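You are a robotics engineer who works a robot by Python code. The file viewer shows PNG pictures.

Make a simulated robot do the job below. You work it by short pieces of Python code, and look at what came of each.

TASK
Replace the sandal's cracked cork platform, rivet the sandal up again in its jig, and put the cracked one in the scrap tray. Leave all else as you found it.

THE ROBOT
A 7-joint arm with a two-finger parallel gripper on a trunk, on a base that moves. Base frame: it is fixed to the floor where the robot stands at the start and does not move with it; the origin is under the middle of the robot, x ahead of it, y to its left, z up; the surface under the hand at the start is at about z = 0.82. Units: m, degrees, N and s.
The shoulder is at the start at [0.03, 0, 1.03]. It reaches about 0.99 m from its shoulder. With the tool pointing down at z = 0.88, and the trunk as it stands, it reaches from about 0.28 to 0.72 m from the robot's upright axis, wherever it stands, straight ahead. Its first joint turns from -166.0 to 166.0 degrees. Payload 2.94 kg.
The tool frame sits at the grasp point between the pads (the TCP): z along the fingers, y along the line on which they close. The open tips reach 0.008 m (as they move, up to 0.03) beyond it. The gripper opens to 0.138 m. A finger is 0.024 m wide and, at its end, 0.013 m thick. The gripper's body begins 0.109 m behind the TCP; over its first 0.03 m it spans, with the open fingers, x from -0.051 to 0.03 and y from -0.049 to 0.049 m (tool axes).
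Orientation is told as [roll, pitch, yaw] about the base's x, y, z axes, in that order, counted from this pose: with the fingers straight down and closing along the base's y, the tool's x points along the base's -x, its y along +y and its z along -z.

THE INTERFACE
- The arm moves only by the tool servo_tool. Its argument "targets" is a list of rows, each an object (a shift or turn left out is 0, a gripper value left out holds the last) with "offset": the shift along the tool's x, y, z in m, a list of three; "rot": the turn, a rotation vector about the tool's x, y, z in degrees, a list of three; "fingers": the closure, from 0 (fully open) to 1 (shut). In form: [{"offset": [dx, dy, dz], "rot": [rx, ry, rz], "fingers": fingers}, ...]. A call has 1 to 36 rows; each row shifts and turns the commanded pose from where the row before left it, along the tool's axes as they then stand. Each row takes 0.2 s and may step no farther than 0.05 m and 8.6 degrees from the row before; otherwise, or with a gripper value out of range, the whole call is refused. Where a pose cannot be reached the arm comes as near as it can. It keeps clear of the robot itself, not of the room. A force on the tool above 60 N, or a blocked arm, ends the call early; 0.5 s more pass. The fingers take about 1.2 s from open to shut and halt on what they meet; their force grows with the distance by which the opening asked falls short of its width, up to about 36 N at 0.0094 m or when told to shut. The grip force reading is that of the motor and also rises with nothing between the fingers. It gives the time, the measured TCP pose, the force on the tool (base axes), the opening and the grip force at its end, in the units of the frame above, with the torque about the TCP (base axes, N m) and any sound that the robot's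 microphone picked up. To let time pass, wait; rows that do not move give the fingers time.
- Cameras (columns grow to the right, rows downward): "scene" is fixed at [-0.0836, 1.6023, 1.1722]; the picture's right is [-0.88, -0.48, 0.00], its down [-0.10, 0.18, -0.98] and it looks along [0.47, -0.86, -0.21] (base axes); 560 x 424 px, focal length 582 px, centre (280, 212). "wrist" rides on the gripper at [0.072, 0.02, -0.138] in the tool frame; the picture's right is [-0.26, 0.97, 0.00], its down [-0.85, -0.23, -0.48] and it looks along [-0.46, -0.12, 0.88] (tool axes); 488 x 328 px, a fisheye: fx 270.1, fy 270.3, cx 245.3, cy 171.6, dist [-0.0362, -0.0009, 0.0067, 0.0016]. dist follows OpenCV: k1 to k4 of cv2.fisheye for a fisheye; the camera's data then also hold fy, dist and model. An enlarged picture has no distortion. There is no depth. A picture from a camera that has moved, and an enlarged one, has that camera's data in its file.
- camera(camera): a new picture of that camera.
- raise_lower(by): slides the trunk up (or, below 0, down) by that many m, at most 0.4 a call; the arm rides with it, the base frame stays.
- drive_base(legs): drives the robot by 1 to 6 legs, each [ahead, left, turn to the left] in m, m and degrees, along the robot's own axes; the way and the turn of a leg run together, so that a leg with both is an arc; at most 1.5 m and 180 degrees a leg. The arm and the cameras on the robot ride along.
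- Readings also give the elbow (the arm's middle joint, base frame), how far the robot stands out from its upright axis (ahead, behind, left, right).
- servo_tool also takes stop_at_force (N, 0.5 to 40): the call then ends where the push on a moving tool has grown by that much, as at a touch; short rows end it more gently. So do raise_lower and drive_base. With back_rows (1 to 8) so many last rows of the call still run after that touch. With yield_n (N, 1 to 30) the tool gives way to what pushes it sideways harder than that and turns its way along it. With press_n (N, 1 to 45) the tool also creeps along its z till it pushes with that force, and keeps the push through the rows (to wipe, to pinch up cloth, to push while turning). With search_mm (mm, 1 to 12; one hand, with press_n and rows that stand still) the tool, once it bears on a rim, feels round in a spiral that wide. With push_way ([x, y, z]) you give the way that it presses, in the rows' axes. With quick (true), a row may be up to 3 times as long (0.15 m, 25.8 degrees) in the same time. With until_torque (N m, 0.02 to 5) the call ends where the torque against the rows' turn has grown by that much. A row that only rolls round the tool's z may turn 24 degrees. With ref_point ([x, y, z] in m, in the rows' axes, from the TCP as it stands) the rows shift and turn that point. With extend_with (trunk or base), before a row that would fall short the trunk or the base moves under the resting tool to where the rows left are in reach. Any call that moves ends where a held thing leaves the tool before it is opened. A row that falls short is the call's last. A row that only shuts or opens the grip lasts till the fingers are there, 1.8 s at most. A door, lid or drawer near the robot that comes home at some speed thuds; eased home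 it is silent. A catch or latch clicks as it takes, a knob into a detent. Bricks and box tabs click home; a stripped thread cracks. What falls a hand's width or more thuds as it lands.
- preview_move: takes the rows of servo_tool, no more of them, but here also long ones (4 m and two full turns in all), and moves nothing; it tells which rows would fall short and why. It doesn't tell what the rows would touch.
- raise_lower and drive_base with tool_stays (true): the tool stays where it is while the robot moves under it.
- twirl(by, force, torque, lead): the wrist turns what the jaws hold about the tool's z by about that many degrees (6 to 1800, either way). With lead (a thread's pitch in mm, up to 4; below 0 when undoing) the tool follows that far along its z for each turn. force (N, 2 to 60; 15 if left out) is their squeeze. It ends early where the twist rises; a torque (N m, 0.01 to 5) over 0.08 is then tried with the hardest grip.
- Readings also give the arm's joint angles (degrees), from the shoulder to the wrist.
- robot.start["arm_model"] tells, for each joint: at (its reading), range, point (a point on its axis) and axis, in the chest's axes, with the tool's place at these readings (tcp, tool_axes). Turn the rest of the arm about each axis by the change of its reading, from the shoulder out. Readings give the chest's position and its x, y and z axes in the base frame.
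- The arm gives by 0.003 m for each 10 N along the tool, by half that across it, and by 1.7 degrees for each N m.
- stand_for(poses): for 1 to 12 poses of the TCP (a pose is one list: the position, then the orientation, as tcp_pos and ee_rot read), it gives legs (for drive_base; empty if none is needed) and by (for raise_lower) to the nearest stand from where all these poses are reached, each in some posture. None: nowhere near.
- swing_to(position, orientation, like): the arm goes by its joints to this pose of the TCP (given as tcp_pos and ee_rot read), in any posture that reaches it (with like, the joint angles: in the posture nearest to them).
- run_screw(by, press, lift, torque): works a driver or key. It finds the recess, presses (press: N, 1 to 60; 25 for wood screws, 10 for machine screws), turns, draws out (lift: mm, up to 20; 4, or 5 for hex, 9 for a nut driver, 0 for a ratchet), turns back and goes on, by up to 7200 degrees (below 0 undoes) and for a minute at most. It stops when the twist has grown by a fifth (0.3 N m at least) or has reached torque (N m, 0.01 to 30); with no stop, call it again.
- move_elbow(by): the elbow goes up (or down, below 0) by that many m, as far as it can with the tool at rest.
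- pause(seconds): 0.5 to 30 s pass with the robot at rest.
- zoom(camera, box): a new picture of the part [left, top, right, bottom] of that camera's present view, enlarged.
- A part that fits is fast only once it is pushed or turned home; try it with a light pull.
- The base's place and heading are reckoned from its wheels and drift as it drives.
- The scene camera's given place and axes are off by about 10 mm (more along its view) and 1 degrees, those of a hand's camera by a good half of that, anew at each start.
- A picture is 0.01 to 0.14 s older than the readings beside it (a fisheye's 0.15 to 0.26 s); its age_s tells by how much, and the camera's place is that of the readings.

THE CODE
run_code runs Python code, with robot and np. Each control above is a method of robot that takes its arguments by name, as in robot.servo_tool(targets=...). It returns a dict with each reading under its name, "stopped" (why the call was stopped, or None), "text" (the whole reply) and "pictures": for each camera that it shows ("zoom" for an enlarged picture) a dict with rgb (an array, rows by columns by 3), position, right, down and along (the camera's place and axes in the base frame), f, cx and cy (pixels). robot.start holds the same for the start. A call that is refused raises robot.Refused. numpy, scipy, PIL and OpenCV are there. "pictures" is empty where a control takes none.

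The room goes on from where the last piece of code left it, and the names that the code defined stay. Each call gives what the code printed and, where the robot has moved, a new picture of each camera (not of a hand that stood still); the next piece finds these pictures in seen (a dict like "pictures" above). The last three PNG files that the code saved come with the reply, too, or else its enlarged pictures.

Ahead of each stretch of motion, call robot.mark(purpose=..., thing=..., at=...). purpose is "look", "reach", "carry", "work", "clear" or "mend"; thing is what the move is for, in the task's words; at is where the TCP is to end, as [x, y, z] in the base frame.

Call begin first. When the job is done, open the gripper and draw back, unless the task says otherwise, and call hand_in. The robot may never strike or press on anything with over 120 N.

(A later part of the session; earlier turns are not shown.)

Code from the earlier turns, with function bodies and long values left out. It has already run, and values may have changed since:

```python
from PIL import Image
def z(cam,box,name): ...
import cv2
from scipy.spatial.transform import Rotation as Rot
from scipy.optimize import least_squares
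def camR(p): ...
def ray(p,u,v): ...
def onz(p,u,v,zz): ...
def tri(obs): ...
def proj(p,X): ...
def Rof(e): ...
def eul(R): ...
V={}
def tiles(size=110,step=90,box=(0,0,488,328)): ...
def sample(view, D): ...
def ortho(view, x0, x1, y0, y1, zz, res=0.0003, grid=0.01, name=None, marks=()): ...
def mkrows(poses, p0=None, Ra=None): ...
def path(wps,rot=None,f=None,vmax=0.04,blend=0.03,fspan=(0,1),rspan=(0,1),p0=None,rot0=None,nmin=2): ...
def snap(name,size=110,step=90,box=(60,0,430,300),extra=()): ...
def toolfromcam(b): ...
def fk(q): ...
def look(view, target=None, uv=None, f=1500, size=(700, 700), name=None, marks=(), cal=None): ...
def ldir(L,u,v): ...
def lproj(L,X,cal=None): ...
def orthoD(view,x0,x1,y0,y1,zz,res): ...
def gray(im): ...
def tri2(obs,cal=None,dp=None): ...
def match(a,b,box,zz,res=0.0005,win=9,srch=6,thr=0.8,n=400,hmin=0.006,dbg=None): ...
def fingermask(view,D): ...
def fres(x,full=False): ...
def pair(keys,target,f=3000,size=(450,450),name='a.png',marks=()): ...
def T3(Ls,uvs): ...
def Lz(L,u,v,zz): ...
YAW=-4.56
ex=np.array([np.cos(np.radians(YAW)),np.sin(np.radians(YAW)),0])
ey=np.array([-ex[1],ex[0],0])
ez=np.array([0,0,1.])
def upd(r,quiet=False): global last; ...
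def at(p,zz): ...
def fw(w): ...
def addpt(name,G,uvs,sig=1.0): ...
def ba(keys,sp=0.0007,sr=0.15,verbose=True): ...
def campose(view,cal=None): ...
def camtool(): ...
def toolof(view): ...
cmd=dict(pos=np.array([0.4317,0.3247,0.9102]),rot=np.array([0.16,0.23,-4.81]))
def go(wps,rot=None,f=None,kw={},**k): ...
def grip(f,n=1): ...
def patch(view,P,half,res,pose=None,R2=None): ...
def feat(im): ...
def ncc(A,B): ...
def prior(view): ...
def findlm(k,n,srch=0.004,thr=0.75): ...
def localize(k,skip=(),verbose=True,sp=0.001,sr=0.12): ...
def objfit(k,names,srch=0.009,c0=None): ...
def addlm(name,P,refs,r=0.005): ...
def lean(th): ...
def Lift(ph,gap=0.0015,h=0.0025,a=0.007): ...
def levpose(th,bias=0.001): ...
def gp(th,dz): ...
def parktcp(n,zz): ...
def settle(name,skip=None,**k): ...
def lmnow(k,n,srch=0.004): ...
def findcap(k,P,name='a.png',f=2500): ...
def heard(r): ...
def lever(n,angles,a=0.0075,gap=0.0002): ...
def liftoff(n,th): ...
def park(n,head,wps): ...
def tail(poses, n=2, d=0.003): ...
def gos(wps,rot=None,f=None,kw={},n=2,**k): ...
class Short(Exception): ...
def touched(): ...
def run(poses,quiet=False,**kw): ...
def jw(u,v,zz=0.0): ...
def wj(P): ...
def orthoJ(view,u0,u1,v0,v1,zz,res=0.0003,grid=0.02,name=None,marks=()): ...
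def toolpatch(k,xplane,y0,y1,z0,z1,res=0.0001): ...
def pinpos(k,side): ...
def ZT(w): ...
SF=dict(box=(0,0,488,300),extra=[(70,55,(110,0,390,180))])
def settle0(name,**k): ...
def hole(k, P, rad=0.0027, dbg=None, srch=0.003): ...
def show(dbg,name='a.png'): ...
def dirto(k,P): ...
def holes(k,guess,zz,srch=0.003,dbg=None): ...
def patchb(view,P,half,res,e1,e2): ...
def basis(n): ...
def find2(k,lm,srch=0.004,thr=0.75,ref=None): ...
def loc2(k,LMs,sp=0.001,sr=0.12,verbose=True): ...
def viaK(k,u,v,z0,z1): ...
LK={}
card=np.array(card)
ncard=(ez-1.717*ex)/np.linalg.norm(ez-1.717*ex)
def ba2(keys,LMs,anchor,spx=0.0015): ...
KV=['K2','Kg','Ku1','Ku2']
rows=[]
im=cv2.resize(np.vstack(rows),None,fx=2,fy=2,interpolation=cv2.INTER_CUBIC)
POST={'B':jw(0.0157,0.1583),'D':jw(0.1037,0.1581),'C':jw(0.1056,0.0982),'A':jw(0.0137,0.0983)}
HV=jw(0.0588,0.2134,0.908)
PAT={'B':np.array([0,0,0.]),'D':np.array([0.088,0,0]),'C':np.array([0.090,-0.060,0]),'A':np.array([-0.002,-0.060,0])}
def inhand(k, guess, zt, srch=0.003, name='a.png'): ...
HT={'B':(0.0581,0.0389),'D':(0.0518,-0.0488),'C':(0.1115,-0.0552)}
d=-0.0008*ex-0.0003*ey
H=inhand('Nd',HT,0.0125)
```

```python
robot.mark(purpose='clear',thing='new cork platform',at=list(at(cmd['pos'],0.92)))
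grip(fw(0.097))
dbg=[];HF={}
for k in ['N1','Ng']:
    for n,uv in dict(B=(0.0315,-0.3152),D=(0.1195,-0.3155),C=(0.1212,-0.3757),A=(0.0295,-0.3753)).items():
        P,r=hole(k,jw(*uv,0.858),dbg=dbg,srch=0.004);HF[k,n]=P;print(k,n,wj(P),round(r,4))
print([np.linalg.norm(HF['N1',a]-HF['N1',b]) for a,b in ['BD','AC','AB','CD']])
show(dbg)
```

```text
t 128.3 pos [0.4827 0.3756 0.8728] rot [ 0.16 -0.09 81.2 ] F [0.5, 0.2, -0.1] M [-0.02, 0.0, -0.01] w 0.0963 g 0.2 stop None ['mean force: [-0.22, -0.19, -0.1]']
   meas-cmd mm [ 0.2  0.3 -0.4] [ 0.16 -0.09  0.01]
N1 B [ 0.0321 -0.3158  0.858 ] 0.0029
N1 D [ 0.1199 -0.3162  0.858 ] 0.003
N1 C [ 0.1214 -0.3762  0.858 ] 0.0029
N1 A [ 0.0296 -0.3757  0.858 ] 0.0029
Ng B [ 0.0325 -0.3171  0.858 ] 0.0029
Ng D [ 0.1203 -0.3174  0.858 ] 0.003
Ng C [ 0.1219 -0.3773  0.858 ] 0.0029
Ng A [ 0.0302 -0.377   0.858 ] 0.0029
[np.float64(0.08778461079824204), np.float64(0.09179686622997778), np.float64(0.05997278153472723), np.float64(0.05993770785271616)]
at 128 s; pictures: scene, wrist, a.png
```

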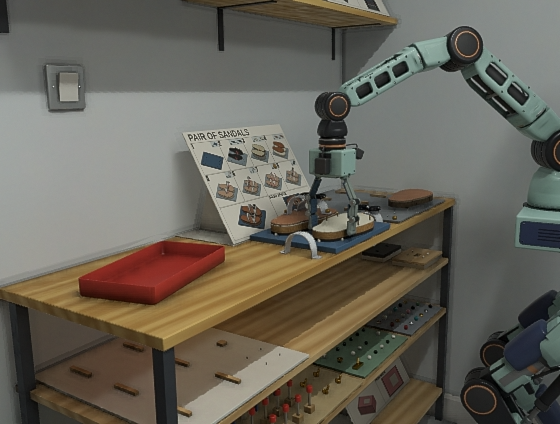

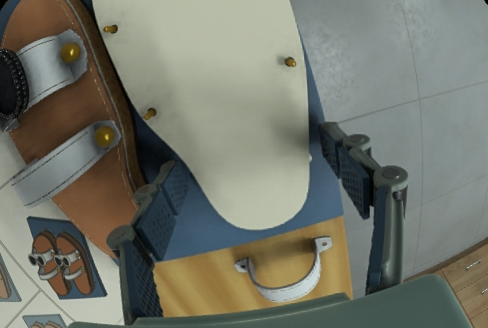

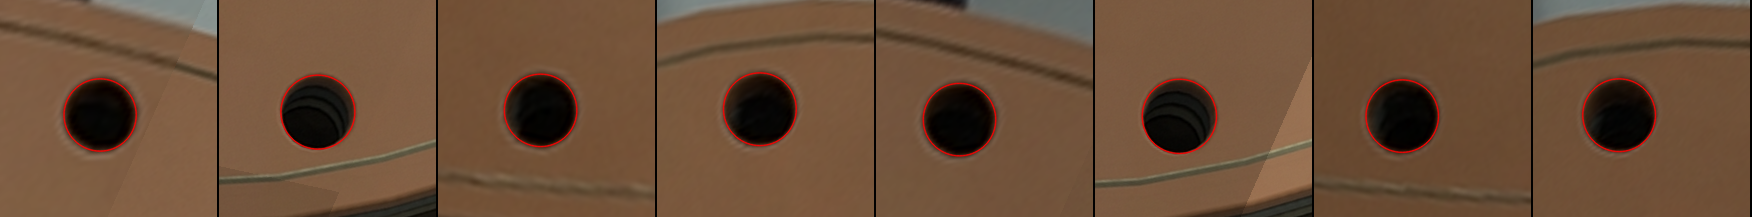

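```python
YF=YAW+89.0;RF=Rof([0,0,YF])
GF=jw(0.0756,-0.3416,0.8747)
robot.mark(purpose='reach',thing='footbed',at=list(GF))
gos([at(cmd['pos'],0.935),jw(0.06,0.0,0.94),at(GF,0.93),at(GF,0.893)],rot=[0,0,YF],f=fw(0.122),vmax=0.042,blend=0.03,fspan=(0.4,0.8),rspan=(0.2,0.8),n=0)
gos([at(GF,0.884)],vmax=0.004,n=1)
p,R=settle0('F1',**SF)
HFp={n:HF['N1',n] for n in 'BDCA'};dbg=[]
H=holes('F1',HFp,0.8577,dbg=dbg);print([round(np.linalg.norm(H[a]-H[b]),5) for a,b in ['BD','AC','AB','CD']])
orthoJ(V['F1'],0.0,0.16,-0.46,-0.19,0.8577,res=0.00025,name='a.png')
S=z('scene',[395,180,445,215],'b.png')
```

```text
t 132.0 pos [ 0.4563 -0.1799  0.894 ] rot [-0.04 -0.07 84.34] F [-0.5, 0.1, 0.4] M [0.0, 0.01, 0.01] w 0.1219 g 0.1 stop None []
   meas-cmd mm [ 0.3 -0.8  1. ] [-0.04 -0.07 -0.1 ]
t 133.1 pos [ 0.4564 -0.1806  0.8842] rot [-0.08  0.01 84.11] F [1.0, 0.6, 0.0] M [0.03, 0.01, -0.02] w 0.1219 g 0.0 stop None []
   meas-cmd mm [ 0.4 -1.6  0.2] [-0.08  0.01 -0.33]
    ['mean force: [-0.44, -0.17, -0.1]'] [0.0, 0.0, 0.0] 0.1219
F1 read [ 0.456  -0.1803  0.8848] [-0.13  0.02 84.09] jig [ 0.0757 -0.3429  0.8848] read-cmd [ 0.  -1.3  0.8]
F1 B [ 0.0319 -0.317   0.8577] 0.003 tool [-0.0249  0.0445  0.027 ]
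F1 D [ 0.1195 -0.3172  0.8577] 0.0029 tool [-0.0267 -0.0431  0.0272]
F1 C [ 0.1214 -0.377   0.8577] 0.0029 tool [ 0.0331 -0.0464  0.0272]
F1 A [ 0.0297 -0.3768  0.8577] 0.0028 tool [0.035  0.0453 0.027 ]
[np.float64(0.08761), np.float64(0.09169), np.float64(0.05984), np.float64(0.0599)]
b.png (424, 560, 3) {'position': array([-0.0836,  1.6023,  1.1722]), 'right': array([-0.8753, -0.4835,  0.    ]), 'down': array([-0.1003,  0.1816, -0.9782]), 'along': array([ 0.473 , -0.8563, -0.2075]), 'f': 6523.6, 'cx': -1288.0, 'cy': 374.4, 'age_s': 0.021}
at 134 s; pictures: scene, wrist, a.png, b.png
```

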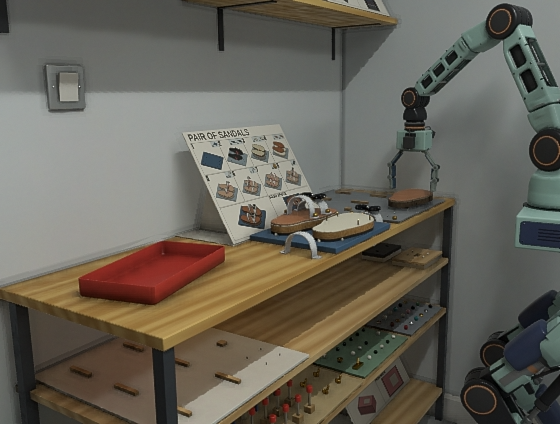

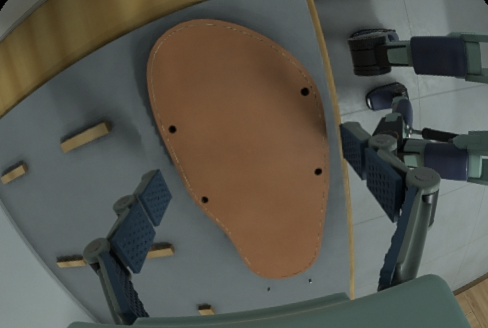

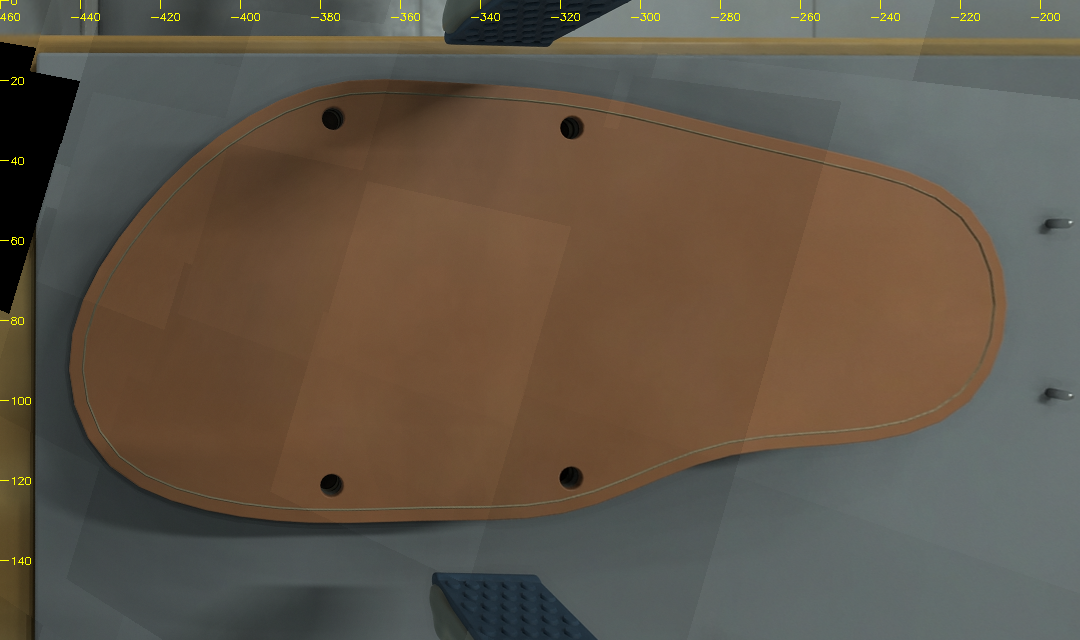

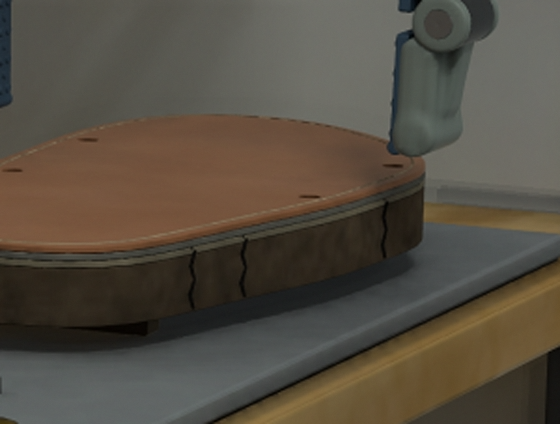

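```python
t=cmd['pos']-0.0004*ex+0.001*ey-0.0092*ez
gos([t],vmax=0.003,n=2,f=fw(0.1145),fspan=(0.1,0.9))
p,R=settle0('F2',**SF)
H=holes('F2',HFp,0.8572);L_=[np.linalg.norm(H[a]-H[b]) for a,b in ['BD','AC','AB','CD']];sc=0.3/sum(L_);o=campose(V['F2'])[0];ztop=o[2]-(o[2]-0.8572)*sc;print(sc,'top below TCP',p[2]-ztop)
S=z('scene',[420,187,445,206],'b.png')
orthoJ(V['F2'],0.0,0.16,-0.40,-0.28,ztop,res=0.0002,name='a.png')
```

```text
t 135.5 pos [ 0.4554 -0.1794  0.8744] rot [-0.14  0.13 84.54] F [0.1, -0.3, 0.5] M [0.02, -0.01, 0.0] w 0.1149 g 0.1 stop None ['mean force: [0.35, -0.35, -0.27]']
   meas-cmd mm [-0.3 -1.4 -0.4] [-0.14  0.13  0.1 ]
    ['mean force: [-0.28, 0.45, -0.2]'] [-0.02, -0.01, 0.03] 0.1149
F2 read [ 0.455  -0.1794  0.8747] [-0.14  0.13 84.54] jig [ 0.0746 -0.3421  0.8747] read-cmd [-0.7 -1.4 -0.1]
F2 B [ 0.0313 -0.3169  0.8572] 0.003 tool [-0.0245  0.0438  0.0174]
F2 D [ 0.1191 -0.3169  0.8572] 0.0029 tool [-0.0259 -0.044   0.0176]
F2 C [ 0.1211 -0.3769  0.8572] 0.0029 tool [ 0.034  -0.047   0.0177]
F2 A [ 0.0291 -0.3768  0.8572] 0.0028 tool [0.0354 0.045  0.0175]
1.0008386443131696 top below TCP 0.01767891048232706
b.png (424, 560, 3) {'position': array([-0.0836,  1.6023,  1.1722]), 'right': array([-0.8753, -0.4835,  0.    ]), 'down': array([-0.1003,  0.1816, -0.9782]), 'along': array([ 0.473 , -0.8563, -0.2075]), 'f': 9319.4, 'cx': -2160.0, 'cy': 460.0, 'age_s': 0.045}
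at 136 s; pictures: scene, wrist, b.png, a.png
```

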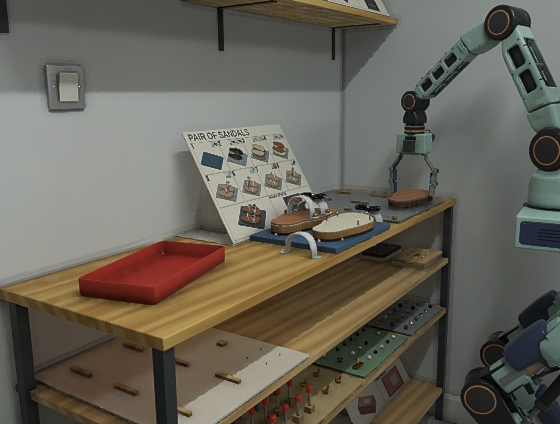

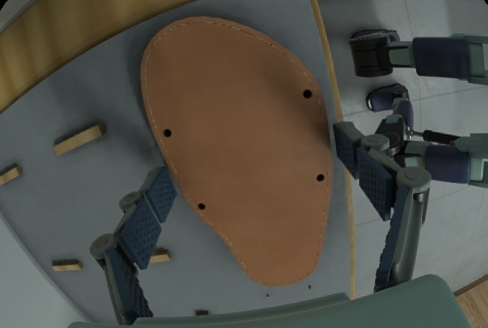

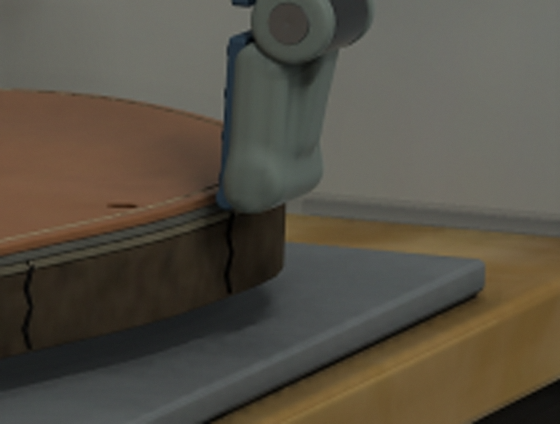

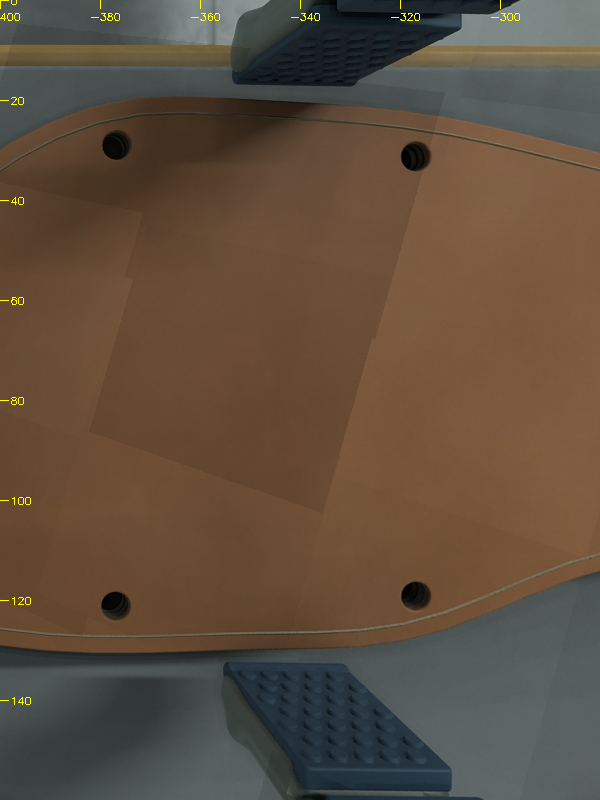

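```python
im=S['rgb'][160:260,150:270];im=cv2.resize(im,None,fx=8,fy=8,interpolation=cv2.INTER_CUBIC)
im=np.clip(im.astype(float)*1.7,0,255).astype(np.uint8)
for y in range(160,260,10): cv2.line(im,(0,(y-160)*8),(10,(y-160)*8),(255,255,0),1);cv2.putText(im,str(y),(12,(y-160)*8+4),0,0.4,(255,255,0),1)
for x in range(150,270,10): cv2.line(im,((x-150)*8,0),((x-150)*8,10),(255,255,0),1);cv2.putText(im,str(x),((x-150)*8-10,22),0,0.4,(255,255,0),1)
Image.fromarray(im).save('a.png')
P0=jw(0.0213,-0.330,0.857)
for dP,nm in [(0*ex,'0'),(-0.001*ex,'-u'),(0.001*ey,'+v'),(-0.001*ez,'-z')]: print(nm,proj(S,P0+dP)-proj(S,P0))
```

```text
0 [0. 0.]
-u [4.9617 0.4962]
+v [-1.849   0.7506]
-z [-0.2533  5.0802]
at 136 s; pictures: a.png
```

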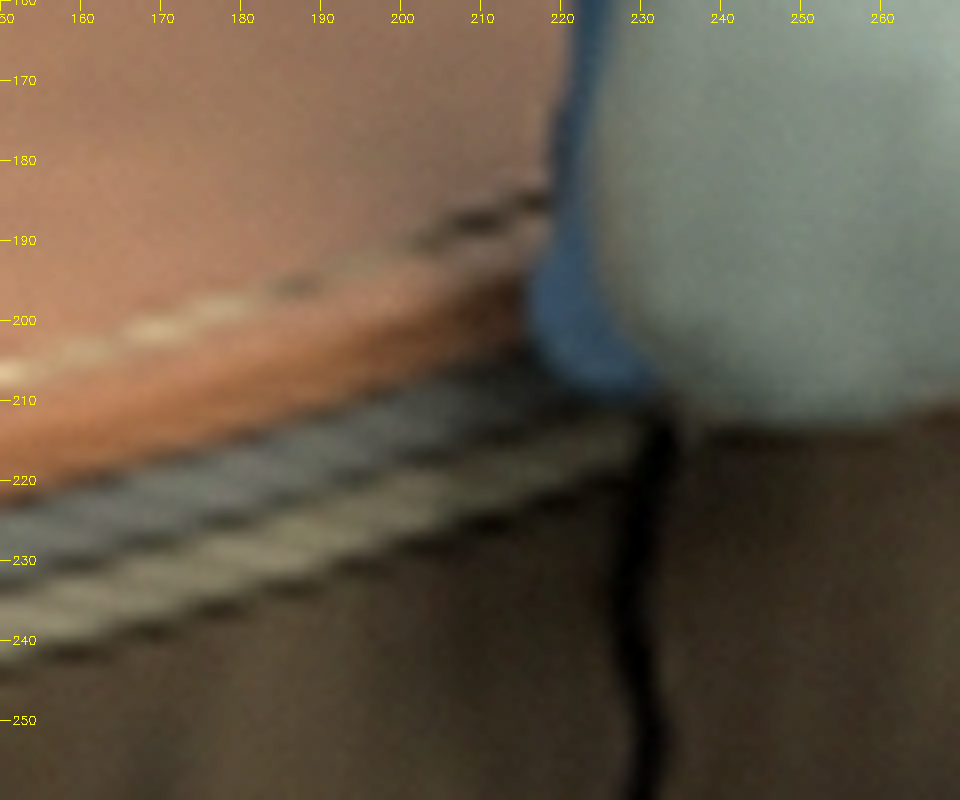

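```python
t=cmd['pos']+0.0008*ez
run([(t,RF,None),(t,RF,None)]);grip(fw(0.098))
p,R=settle0('Fg',**SF)
def topz(k,H,z0):
    sc=0.3/sum(np.linalg.norm(H[a]-H[b]) for a,b in ['BD','AC','AB','CD']);o=campose(V[k])[0];return o[2]-(o[2]-z0)*sc
H=holes('Fg',HFp,0.8572);print('top below TCP',p[2]-topz('Fg',H,0.8572))
S=z('scene',[420,187,445,206],'b.png')
im=S['rgb'][160:260,130:270];im=cv2.resize(im,None,fx=7,fy=7,interpolation=cv2.INTER_CUBIC);Image.fromarray(np.clip(im.astype(float)*1.7,0,255).astype(np.uint8)).save('a.png')
```

```text
t 136.5 pos [ 0.457  -0.1791  0.8759] rot [-0.1   0.05 84.5 ] F [0.3, -0.4, -0.7] M [-0.02, -0.04, -0.01] w 0.1149 g 0.1 stop None []
   meas-cmd mm [ 1.3 -1.1  0.3] [-0.1   0.05  0.06]
t 137.3 pos [ 0.457  -0.1794  0.8804] rot [-0.06  0.26 84.58] F [1.4, 0.3, 8.5] M [0.05, 0.21, 0.04] w 0.0998 g 6.3 stop None ['mean force: [0.44, 0.05, 5.46]']
   meas-cmd mm [ 1.3 -1.4  4.8] [-0.06  0.26  0.14]
    ['mean force: [0.76, -0.17, 8.81]'] [0.03, 0.18, -0.01] 0.0998
Fg read [ 0.4564 -0.1798  0.8801] [-0.03  0.25 84.57] jig [ 0.076  -0.3423  0.8801] read-cmd [ 0.7 -1.8  4.5]
Fg B [ 0.029  -0.3147  0.8572] 0.0026 tool [-0.0271  0.0475  0.0227]
Fg D [ 0.1161 -0.3164  0.8572] 0.0028 tool [-0.0267 -0.0397  0.0228]
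Fg C [ 0.1196 -0.3783  0.8572] 0.0027 tool [ 0.0352 -0.0441  0.0231]
Fg A [ 0.0262 -0.3727  0.8572] 0.0028 tool [0.031  0.0494 0.023 ]
top below TCP 0.02237097662669585
b.png (424, 560, 3) {'position': array([-0.0836,  1.6023,  1.1722]), 'right': array([-0.8753, -0.4835,  0.    ]), 'down': array([-0.1003,  0.1816, -0.9782]), 'along': array([ 0.473 , -0.8563, -0.2075]), 'f': 9319.4, 'cx': -2160.0, 'cy': 460.0, 'age_s': 0.039}
at 138 s; pictures: scene, wrist, b.png, a.png
```

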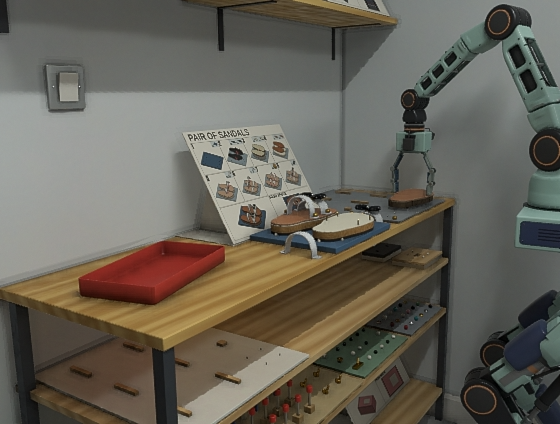

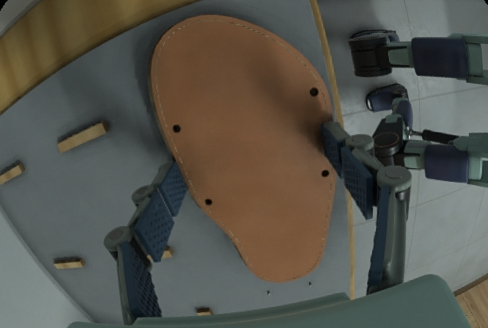

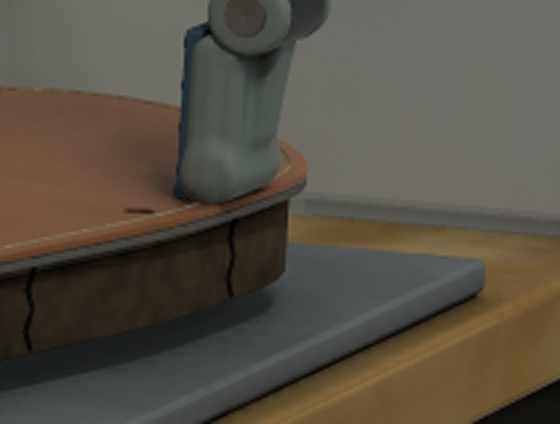

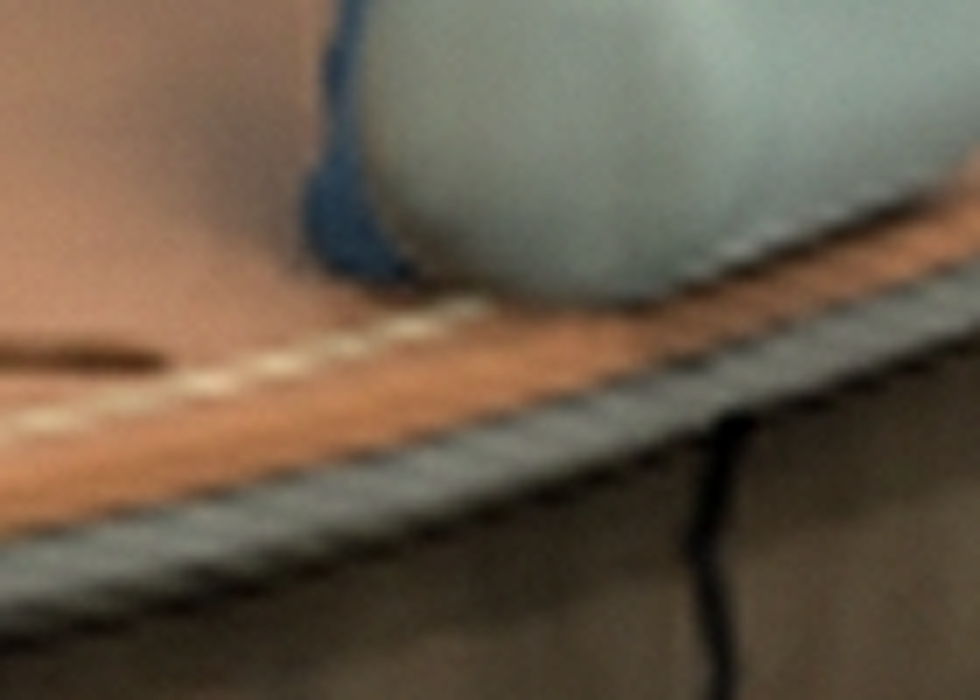

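```python
robot.mark(purpose='mend',thing='footbed',at=list(GF))
t=cmd['pos']+0.006*ez
run([(t,RF,None),(t,RF,None),(t,RF,fw(0.112)),(t,RF,fw(0.122)),(t,RF,fw(0.122))])
p,R=settle0('F3',**SF)
orthoJ(V['F3'],0.0,0.16,-0.46,-0.19,0.8572,res=0.00025,name='a.png')
S=z('scene',[395,180,445,215],'b.png')
```

```text
t 139.3 pos [ 0.4553 -0.178   0.8823] rot [ 0.19  0.1  84.49] F [0.1, -1.1, -0.3] M [0.01, 0.0, 0.04] w 0.1216 g 0.0 stop None ['mean force: [0.01, 0.08, 0.18]']
   meas-cmd mm [-0.3  0.   0.7] [0.19 0.1  0.05]
    ['mean force: [-0.13, -0.02, 0.36]'] [0.01, 0.05, 0.0] 0.1216
F3 read [ 0.4552 -0.1779  0.8819] [ 0.19  0.1  84.49] jig [ 0.0747 -0.3406  0.8819] read-cmd [-0.5  0.1  0.3]
b.png (424, 560, 3) {'position': array([-0.0836,  1.6023,  1.1722]), 'right': array([-0.8753, -0.4835,  0.    ]), 'down': array([-0.1003,  0.1816, -0.9782]), 'along': array([ 0.473 , -0.8563, -0.2075]), 'f': 6523.6, 'cx': -1288.0, 'cy': 374.4, 'age_s': 0.031}
at 140 s; pictures: scene, wrist, a.png, b.png
```

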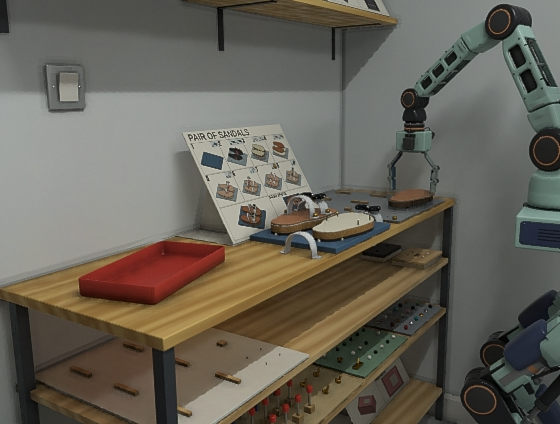

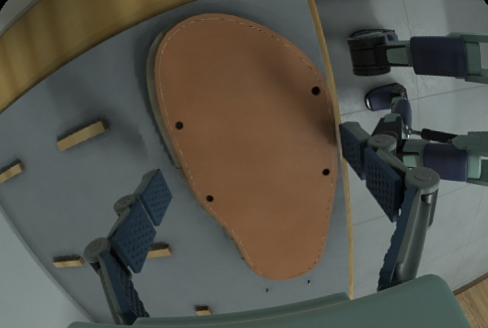

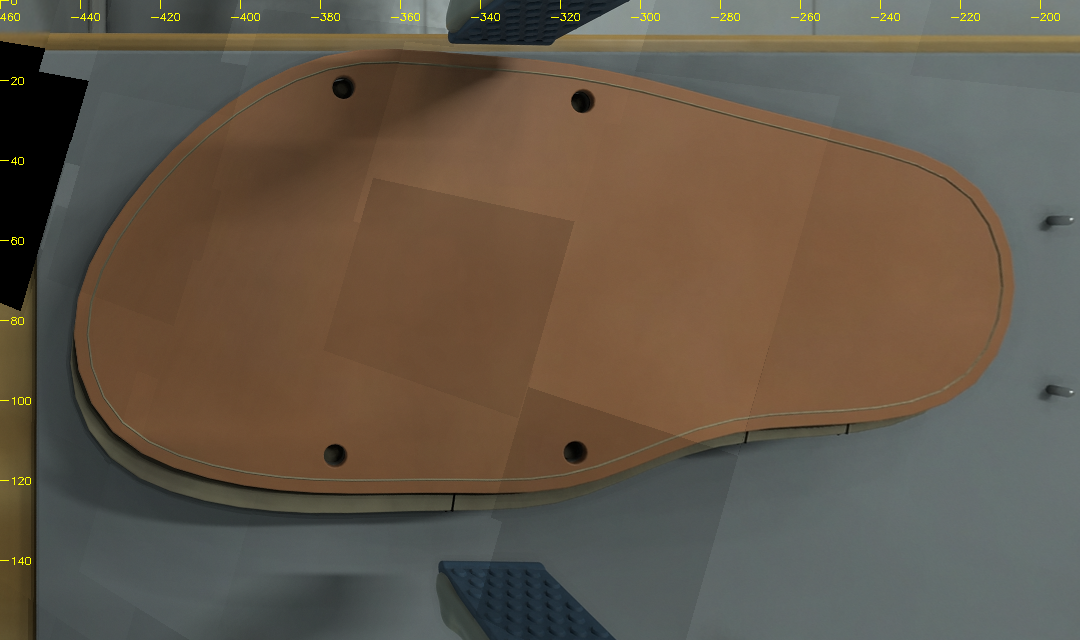

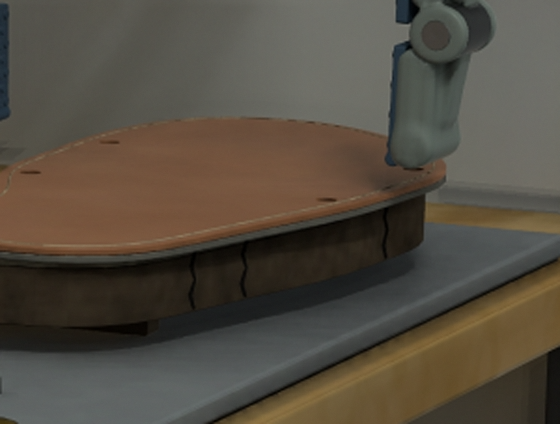

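```python
H=holes('F3',dict(B=jw(0.0251,-0.3144),D=jw(0.113,-0.3162),C=jw(0.1135,-0.3762),A=jw(0.0217,-0.3742)),0.8572);zt_=topz('F3',H,0.8572);print('top below TCP',p[2]-zt_)
def fitpat(H):
    # rigid 2-D fit of the hole pattern: origin (hole B) and yaw against the jig
    A=np.array([PAT[n][:2] for n in H]);B=np.array([wj(H[n])[:2] for n in H]);a,b=A-A.mean(0),B-B.mean(0)
    th=np.arctan2((a[:,0]*b[:,1]-a[:,1]*b[:,0]).sum(),(a*b).sum());Q=np.array([[np.cos(th),-np.sin(th)],[np.sin(th),np.cos(th)]])
    return B.mean(0)-Q@A.mean(0),np.degrees(th),Q
o_,th_,Q_=fitpat(H);g=o_+Q_@np.array([0.0435,-0.0253]);print(o_,th_,g,wj(p))
YF2=YF+th_;RF2=Rof([0,0,YF2])
t=cmd['pos']+(jw(*g)-at(p,0))-(p[2]-zt_-0.0160)*ez
gos([at(t,cmd['pos'][2]-0.001),t],rot=[0,0,YF2],vmax=0.003,blend=0.002,n=2,f=fw(0.117),fspan=(0.5,1))
p,R=settle0('F4',**SF)
H=holes('F4',H,0.8572);zt_=topz('F4',H,0.8572);o_,th_,Q_=fitpat(H);g=o_+Q_@np.array([0.0435,-0.0253]);print('top below TCP',p[2]-zt_,'grip point - TCP mm',(g-wj(p)[:2])*1000,th_)
S=z('scene',[420,187,445,206],'b.png')
orthoJ(V['F4'],0.0,0.16,-0.40,-0.28,zt_,res=0.0002,name='a.png')
```

```text
F3 B [ 0.0253 -0.3143  0.8572] 0.003 tool [-0.0255  0.0498  0.0248]
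F3 D [ 0.1131 -0.3161  0.8572] 0.0029 tool [-0.0251 -0.0381  0.0245]
F3 C [ 0.1139 -0.3762  0.8572] 0.0029 tool [ 0.0349 -0.0399  0.0246]
F3 A [ 0.0219 -0.3741  0.8572] 0.0028 tool [0.0344 0.0522 0.0249]
top below TCP 0.024777240380203458
[ 0.0252 -0.3142] -1.250551680224879 [ 0.0682 -0.3405] [ 0.0747 -0.3406  0.8819]
t 141.7 pos [ 0.4505 -0.1771  0.8727] rot [ 0.04  0.03 83.11] F [-1.1, 0.0, 0.1] M [0.03, 0.04, -0.02] w 0.1169 g 0.0 stop None ['mean force: [-0.4, -0.01, -0.32]']
   meas-cmd mm [ 1.3  0.3 -0.2] [ 0.04  0.03 -0.08]
    ['mean force: [-0.08, 0.14, 0.09]'] [-0.03, -0.01, -0.01] 0.1169
F4 read [ 0.4502 -0.1776  0.8728] [ 0.02  0.02 83.11] jig [ 0.0697 -0.3406  0.8728] read-cmd [ 1.  -0.2  0. ]
F4 B [ 0.0263 -0.3141  0.8572] 0.003 tool [-0.0247  0.0444  0.0156]
F4 D [ 0.1143 -0.3158  0.8572] 0.0029 tool [-0.0266 -0.0435  0.0156]
F4 C [ 0.1151 -0.376   0.8572] 0.0029 tool [ 0.0335 -0.0467  0.0156]
F4 A [ 0.023  -0.374   0.8572] 0.0028 tool [0.0353 0.0453 0.0157]
top below TCP 0.015496338808275278 grip point - TCP mm [-0.4682  0.3629] -1.1761428619277186
b.png (424, 560, 3) {'position': array([-0.0836,  1.6023,  1.1722]), 'right': array([-0.8753, -0.4835,  0.    ]), 'down': array([-0.1003,  0.1816, -0.9782]), 'along': array([ 0.473 , -0.8563, -0.2075]), 'f': 9319.4, 'cx': -2160.0, 'cy': 460.0, 'age_s': 0.022}
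at 142 s; pictures: scene, wrist, b.png, a.png
```

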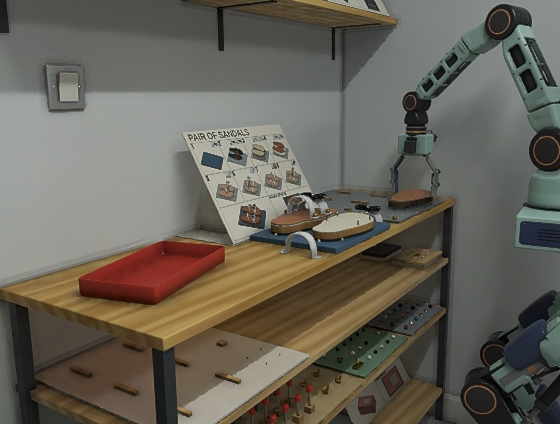

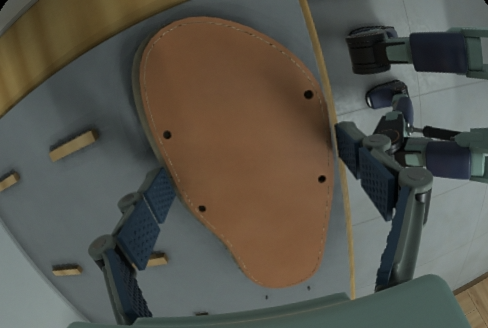

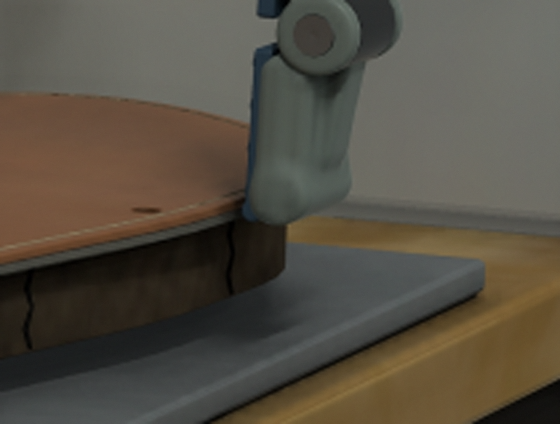

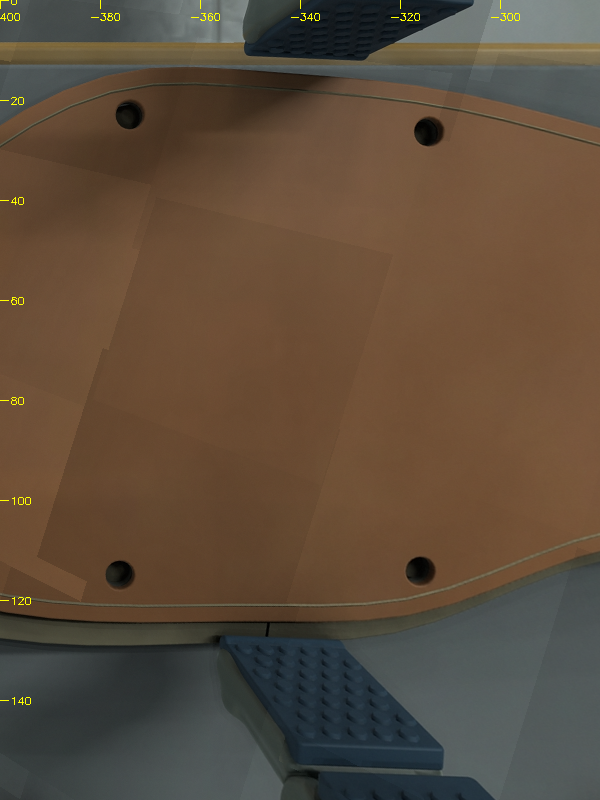

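```python
robot.mark(purpose='reach',thing='footbed',at=list(cmd['pos']))
run([(cmd['pos'],RF2,fw(0.112)),(cmd['pos'],RF2,fw(0.108)),(cmd['pos'],RF2,fw(0.104)),(cmd['pos'],RF2,fw(0.104))])
p,R=settle0('Fg2',**SF)
H=holes('Fg2',H,0.8572);zt_=topz('Fg2',H,0.8572);print('top below TCP',p[2]-zt_,fitpat(H)[:2])
S=z('scene',[420,187,445,206],'b.png')
orthoJ(V['Fg2'],0.0,0.16,-0.40,-0.28,zt_,res=0.0002,name='a.png')
```

```text
t 143.5 pos [ 0.45   -0.1767  0.874 ] rot [-0.2   0.14 83.11] F [0.6, -0.2, 2.2] M [-0.04, -0.03, -0.04] w 0.1108 g 19.7 stop None ['mean force: [-0.02, 0.06, 1.73]']
   meas-cmd mm [0.9 0.7 1.2] [-0.2   0.14 -0.08]
    ['mean force: [-0.25, -0.33, 2.44]'] [-0.04, -0.11, -0.04] 0.1108
Fg2 read [ 0.4497 -0.1768  0.8741] [-0.24  0.15 83.11] jig [ 0.0692 -0.3399  0.8741] read-cmd [0.6 0.6 1.3]
Fg2 B [ 0.0257 -0.3133  0.8572] 0.003 tool [-0.0248  0.0446  0.0167]
Fg2 D [ 0.1138 -0.3149  0.8572] 0.0029 tool [-0.0269 -0.0435  0.017 ]
Fg2 C [ 0.1147 -0.3751  0.8572] 0.0029 tool [ 0.0333 -0.0469  0.0172]
Fg2 A [ 0.0225 -0.3733  0.8572] 0.0029 tool [0.0352 0.0454 0.0168]
top below TCP 0.016575271794043278 (array([ 0.0257, -0.3133]), np.float64(-1.064534647645527))
b.png (424, 560, 3) {'position': array([-0.0836,  1.6023,  1.1722]), 'right': array([-0.8753, -0.4835,  0.    ]), 'down': array([-0.1003,  0.1816, -0.9782]), 'along': array([ 0.473 , -0.8563, -0.2075]), 'f': 9319.4, 'cx': -2160.0, 'cy': 460.0, 'age_s': 0.025}
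at 144 s; pictures: scene, wrist, b.png, a.png
```

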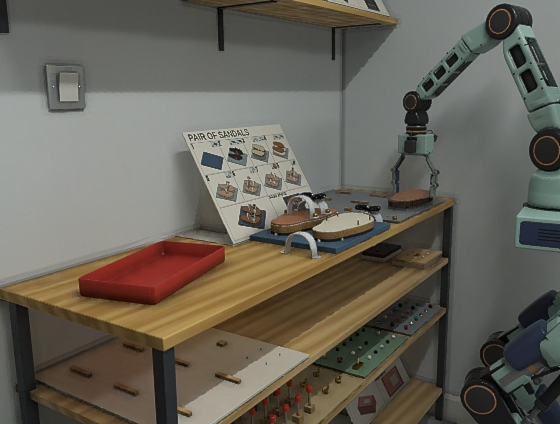

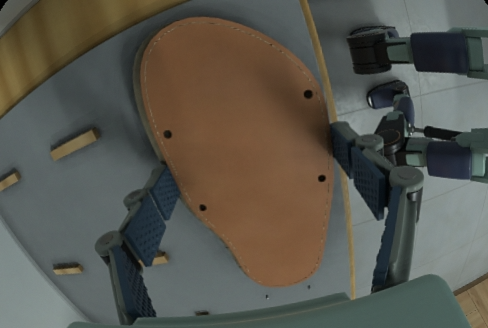

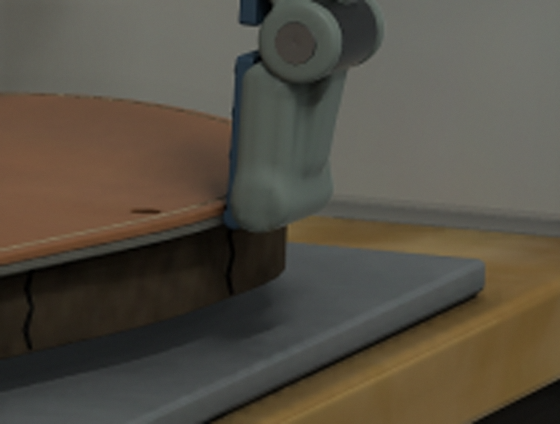

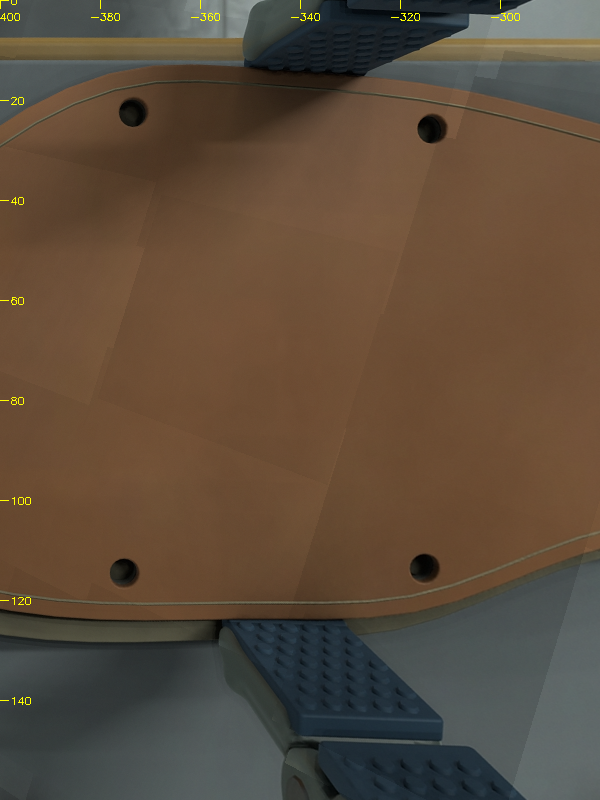

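```python
robot.mark(purpose='carry',thing='footbed',at=list(jw(0.0593,0.133,0.8855)))
gos([cmd['pos']+0.014*ez],vmax=0.005,n=1)
p,R=settle0('Fu',**SF)
HTF={'B':(-0.0248,0.0446),'D':(-0.0269,-0.0435),'C':(0.0333,-0.0469),'A':(0.0352,0.0454)}
def pose_inhand(k,HTg,zt,name='a.png'):
    p,R=toolof(V[k]);dbg=[];rays={}
    for n,g in HTg.items():
        Q,r=hole(k,p+R@np.array([g[0],g[1],zt]),dbg=dbg,srch=0.003);rays[n]=dirto(k,Q)
    show(dbg,name);o,Rc=campose(V[k]);H0={n:p+R@np.array([g[0],g[1],zt]) for n,g in HTg.items()};o_,th_,_=fitpat(H0)
    def pts(x):
        Q=Rot.from_euler('xyz',x[3:],degrees=True).as_matrix();B=np.stack([ex,ey,ez],1)
        return {n:jw(x[0],x[1],x[2])+B@Q@(PAT[n]-np.array([0.044,-0.03,0])) for n in PAT}
    def res(x):
        P=pts(x);return np.r_[np.concatenate([((Rc.T@(P[n]-o))/np.linalg.norm(P[n]-o)-rays[n])/0.0004 for n in rays]),x[3:5]/3]
    q=least_squares(res,[o_[0]+0.044,o_[1]-0.03,p[2]-zt,0,0,th_],x_scale=[1e-3]*3+[1]*3);P=pts(q.x)
    print('centre',q.x[:3],'tilt,yaw',np.round(q.x[3:],2),'cost',round(q.cost,2))
    for n in P: print('  ',n,wj(P[n]),'tool',R.T@(P[n]-p),'to post',np.round((wj(POST[n])-wj(P[n]))[:2]*1000,2))
    return P,q.x
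P,x_=pose_inhand('Fu',HTF,0.0166)
S=z('scene',[390,175,450,215],'b.png')
```

```text
t 145.2 pos [ 0.4505 -0.1793  0.8875] rot [-0.24  0.1  83.06] F [-0.2, -0.3, -0.6] M [0.05, -0.01, 0.01] w 0.1108 g 19.6 stop None []
   meas-cmd mm [ 1.3 -2.   0.6] [-0.24  0.1  -0.13]
    ['mean force: [0.07, 0.0, -0.73]'] [-0.02, 0.02, -0.01] 0.1108
Fu read [ 0.4506 -0.1791  0.8872] [-0.27  0.12 83.06] jig [ 0.0702 -0.3421  0.8872] read-cmd [ 1.4 -1.7  0.4]
centre [ 0.0701 -0.3465  0.8707] tilt,yaw [-0.13 -0.27 -1.18] cost 0.98
   B [ 0.0267 -0.3156  0.8704] tool [-0.0247  0.0446  0.0165] to post [-11.04 473.87]
   D [ 0.1147 -0.3174  0.8708] tool [-0.0265 -0.0433  0.0165] to post [-11.02 475.48]
   C [ 0.1155 -0.3774  0.871 ] tool [ 0.0334 -0.0466  0.0165] to post [ -9.88 475.61]
   A [ 0.0235 -0.3755  0.8706] tool [0.0353 0.0454 0.0165] to post [ -9.8  473.81]
b.png (424, 560, 3) {'position': array([-0.0836,  1.6023,  1.1722]), 'right': array([-0.8753, -0.4835,  0.    ]), 'down': array([-0.1003,  0.1816, -0.9782]), 'along': array([ 0.473 , -0.8563, -0.2075]), 'f': 5436.3, 'cx': -1026.7, 'cy': 370.7, 'age_s': 0.042}
at 146 s; pictures: scene, wrist, a.png, b.png
```

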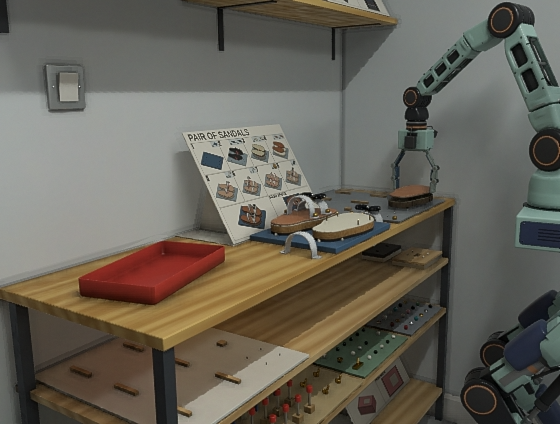

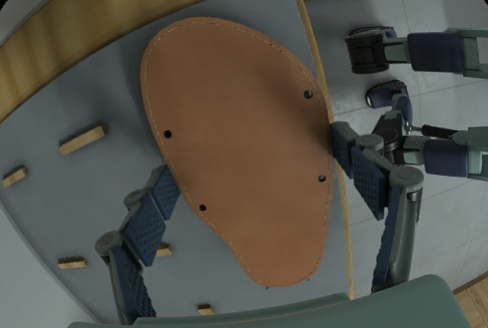

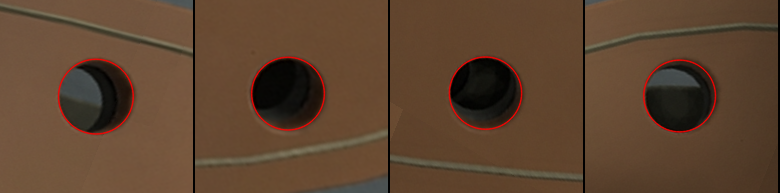

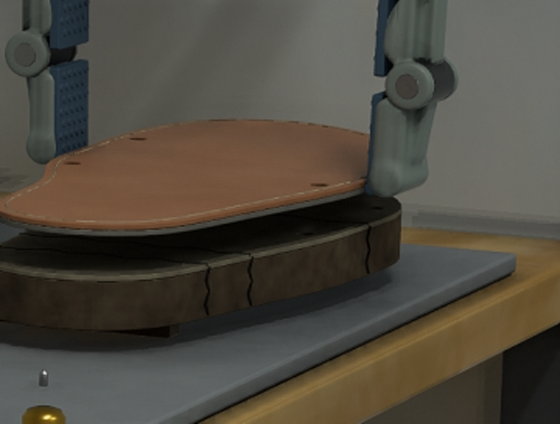

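```python
YF3=84.25;RF3=Rof([0,0,YF3])
HV=jw(0.0597,0.1326,0.8985)-np.array([0.0007,-0.0003,0])
gos([at(cmd['pos'],0.935),at(HV,0.94),at(HV,0.906)],rot=[0,0,YF3],vmax=0.04,blend=0.035,n=0)
gos([HV],vmax=0.004,n=1)
upd(robot.pause(seconds=0.5));snap('Fh',**SF);p,R=loc2('Fh',LK)
P,x_=pose_inhand('Fh',HTF,0.0165)
S=z('scene',[305,195,385,250],'b.png');S=z('scene',[345,205,385,235],'c.png')
```

```text
t 149.4 pos [0.4752 0.2947 0.907 ] rot [-0.06  0.05 84.4 ] F [0.1, -1.0, -1.5] M [-0.03, 0.0, 0.01] w 0.1108 g 19.4 stop None []
   meas-cmd mm [-2.  -0.6  1. ] [-0.06  0.05  0.15]
t 150.1 pos [0.4776 0.295  0.8982] rot [-0.01  0.15 84.47] F [-0.5, -0.1, 0.0] M [-0.01, -0.01, 0.04] w 0.1108 g 19.2 stop None []
   meas-cmd mm [ 0.5 -0.2 -0.3] [-0.01  0.15  0.22]
t 150.6 pos [0.4776 0.2952 0.8986] rot [-0.06  0.11 84.46] F [-0.5, -0.5, 0.6] M [-0.01, -0.01, -0.01] w 0.1108 g 18.9 stop None ['mean force: [0.04, -0.17, -0.52]']
Fh jig [0.0578 0.1327 0.8983] [ 0.03  0.2  84.29] n 18 / 18 rms 0.71 corr [-1.6  0.1 -0.3] [-0.08  0.1  -0.17]
centre [0.0577 0.1283 0.8817] tilt,yaw [-0.37 -0.15 -0.02] cost 0.32
   B [0.0137 0.1583 0.8814] tool [-0.0247  0.0446  0.0168] to post [ 2.01 -0.02]
   D [0.1017 0.1583 0.8816] tool [-0.0265 -0.0433  0.0166] to post [ 2.01 -0.19]
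   C [0.1037 0.0983 0.882 ] tool [ 0.0335 -0.0465  0.0164] to post [ 1.93 -0.09]
   A [0.0117 0.0983 0.8818] tool [0.0353 0.0455 0.0167] to post [ 2.03 -0.02]
b.png (424, 560, 3) {'position': array([-0.0836,  1.6023,  1.1722]), 'right': array([-0.8753, -0.4835,  0.    ]), 'down': array([-0.1003,  0.1816, -0.9782]), 'along': array([ 0.473 , -0.8563, -0.2075]), 'f': 4077.3, 'cx': -175.0, 'cy': 138.5, 'age_s': 0.041}
c.png (424, 560, 3) {'position': array([-0.0836,  1.6023,  1.1722]), 'right': array([-0.8753, -0.4835,  0.    ]), 'down': array([-0.1003,  0.1816, -0.9782]), 'along': array([ 0.473 , -0.8563, -0.2075]), 'f': 8154.5, 'cx': -910.0, 'cy': 100.0, 'age_s': 0.041}
at 151 s; pictures: scene, wrist, a.png, b.png, c.png
```

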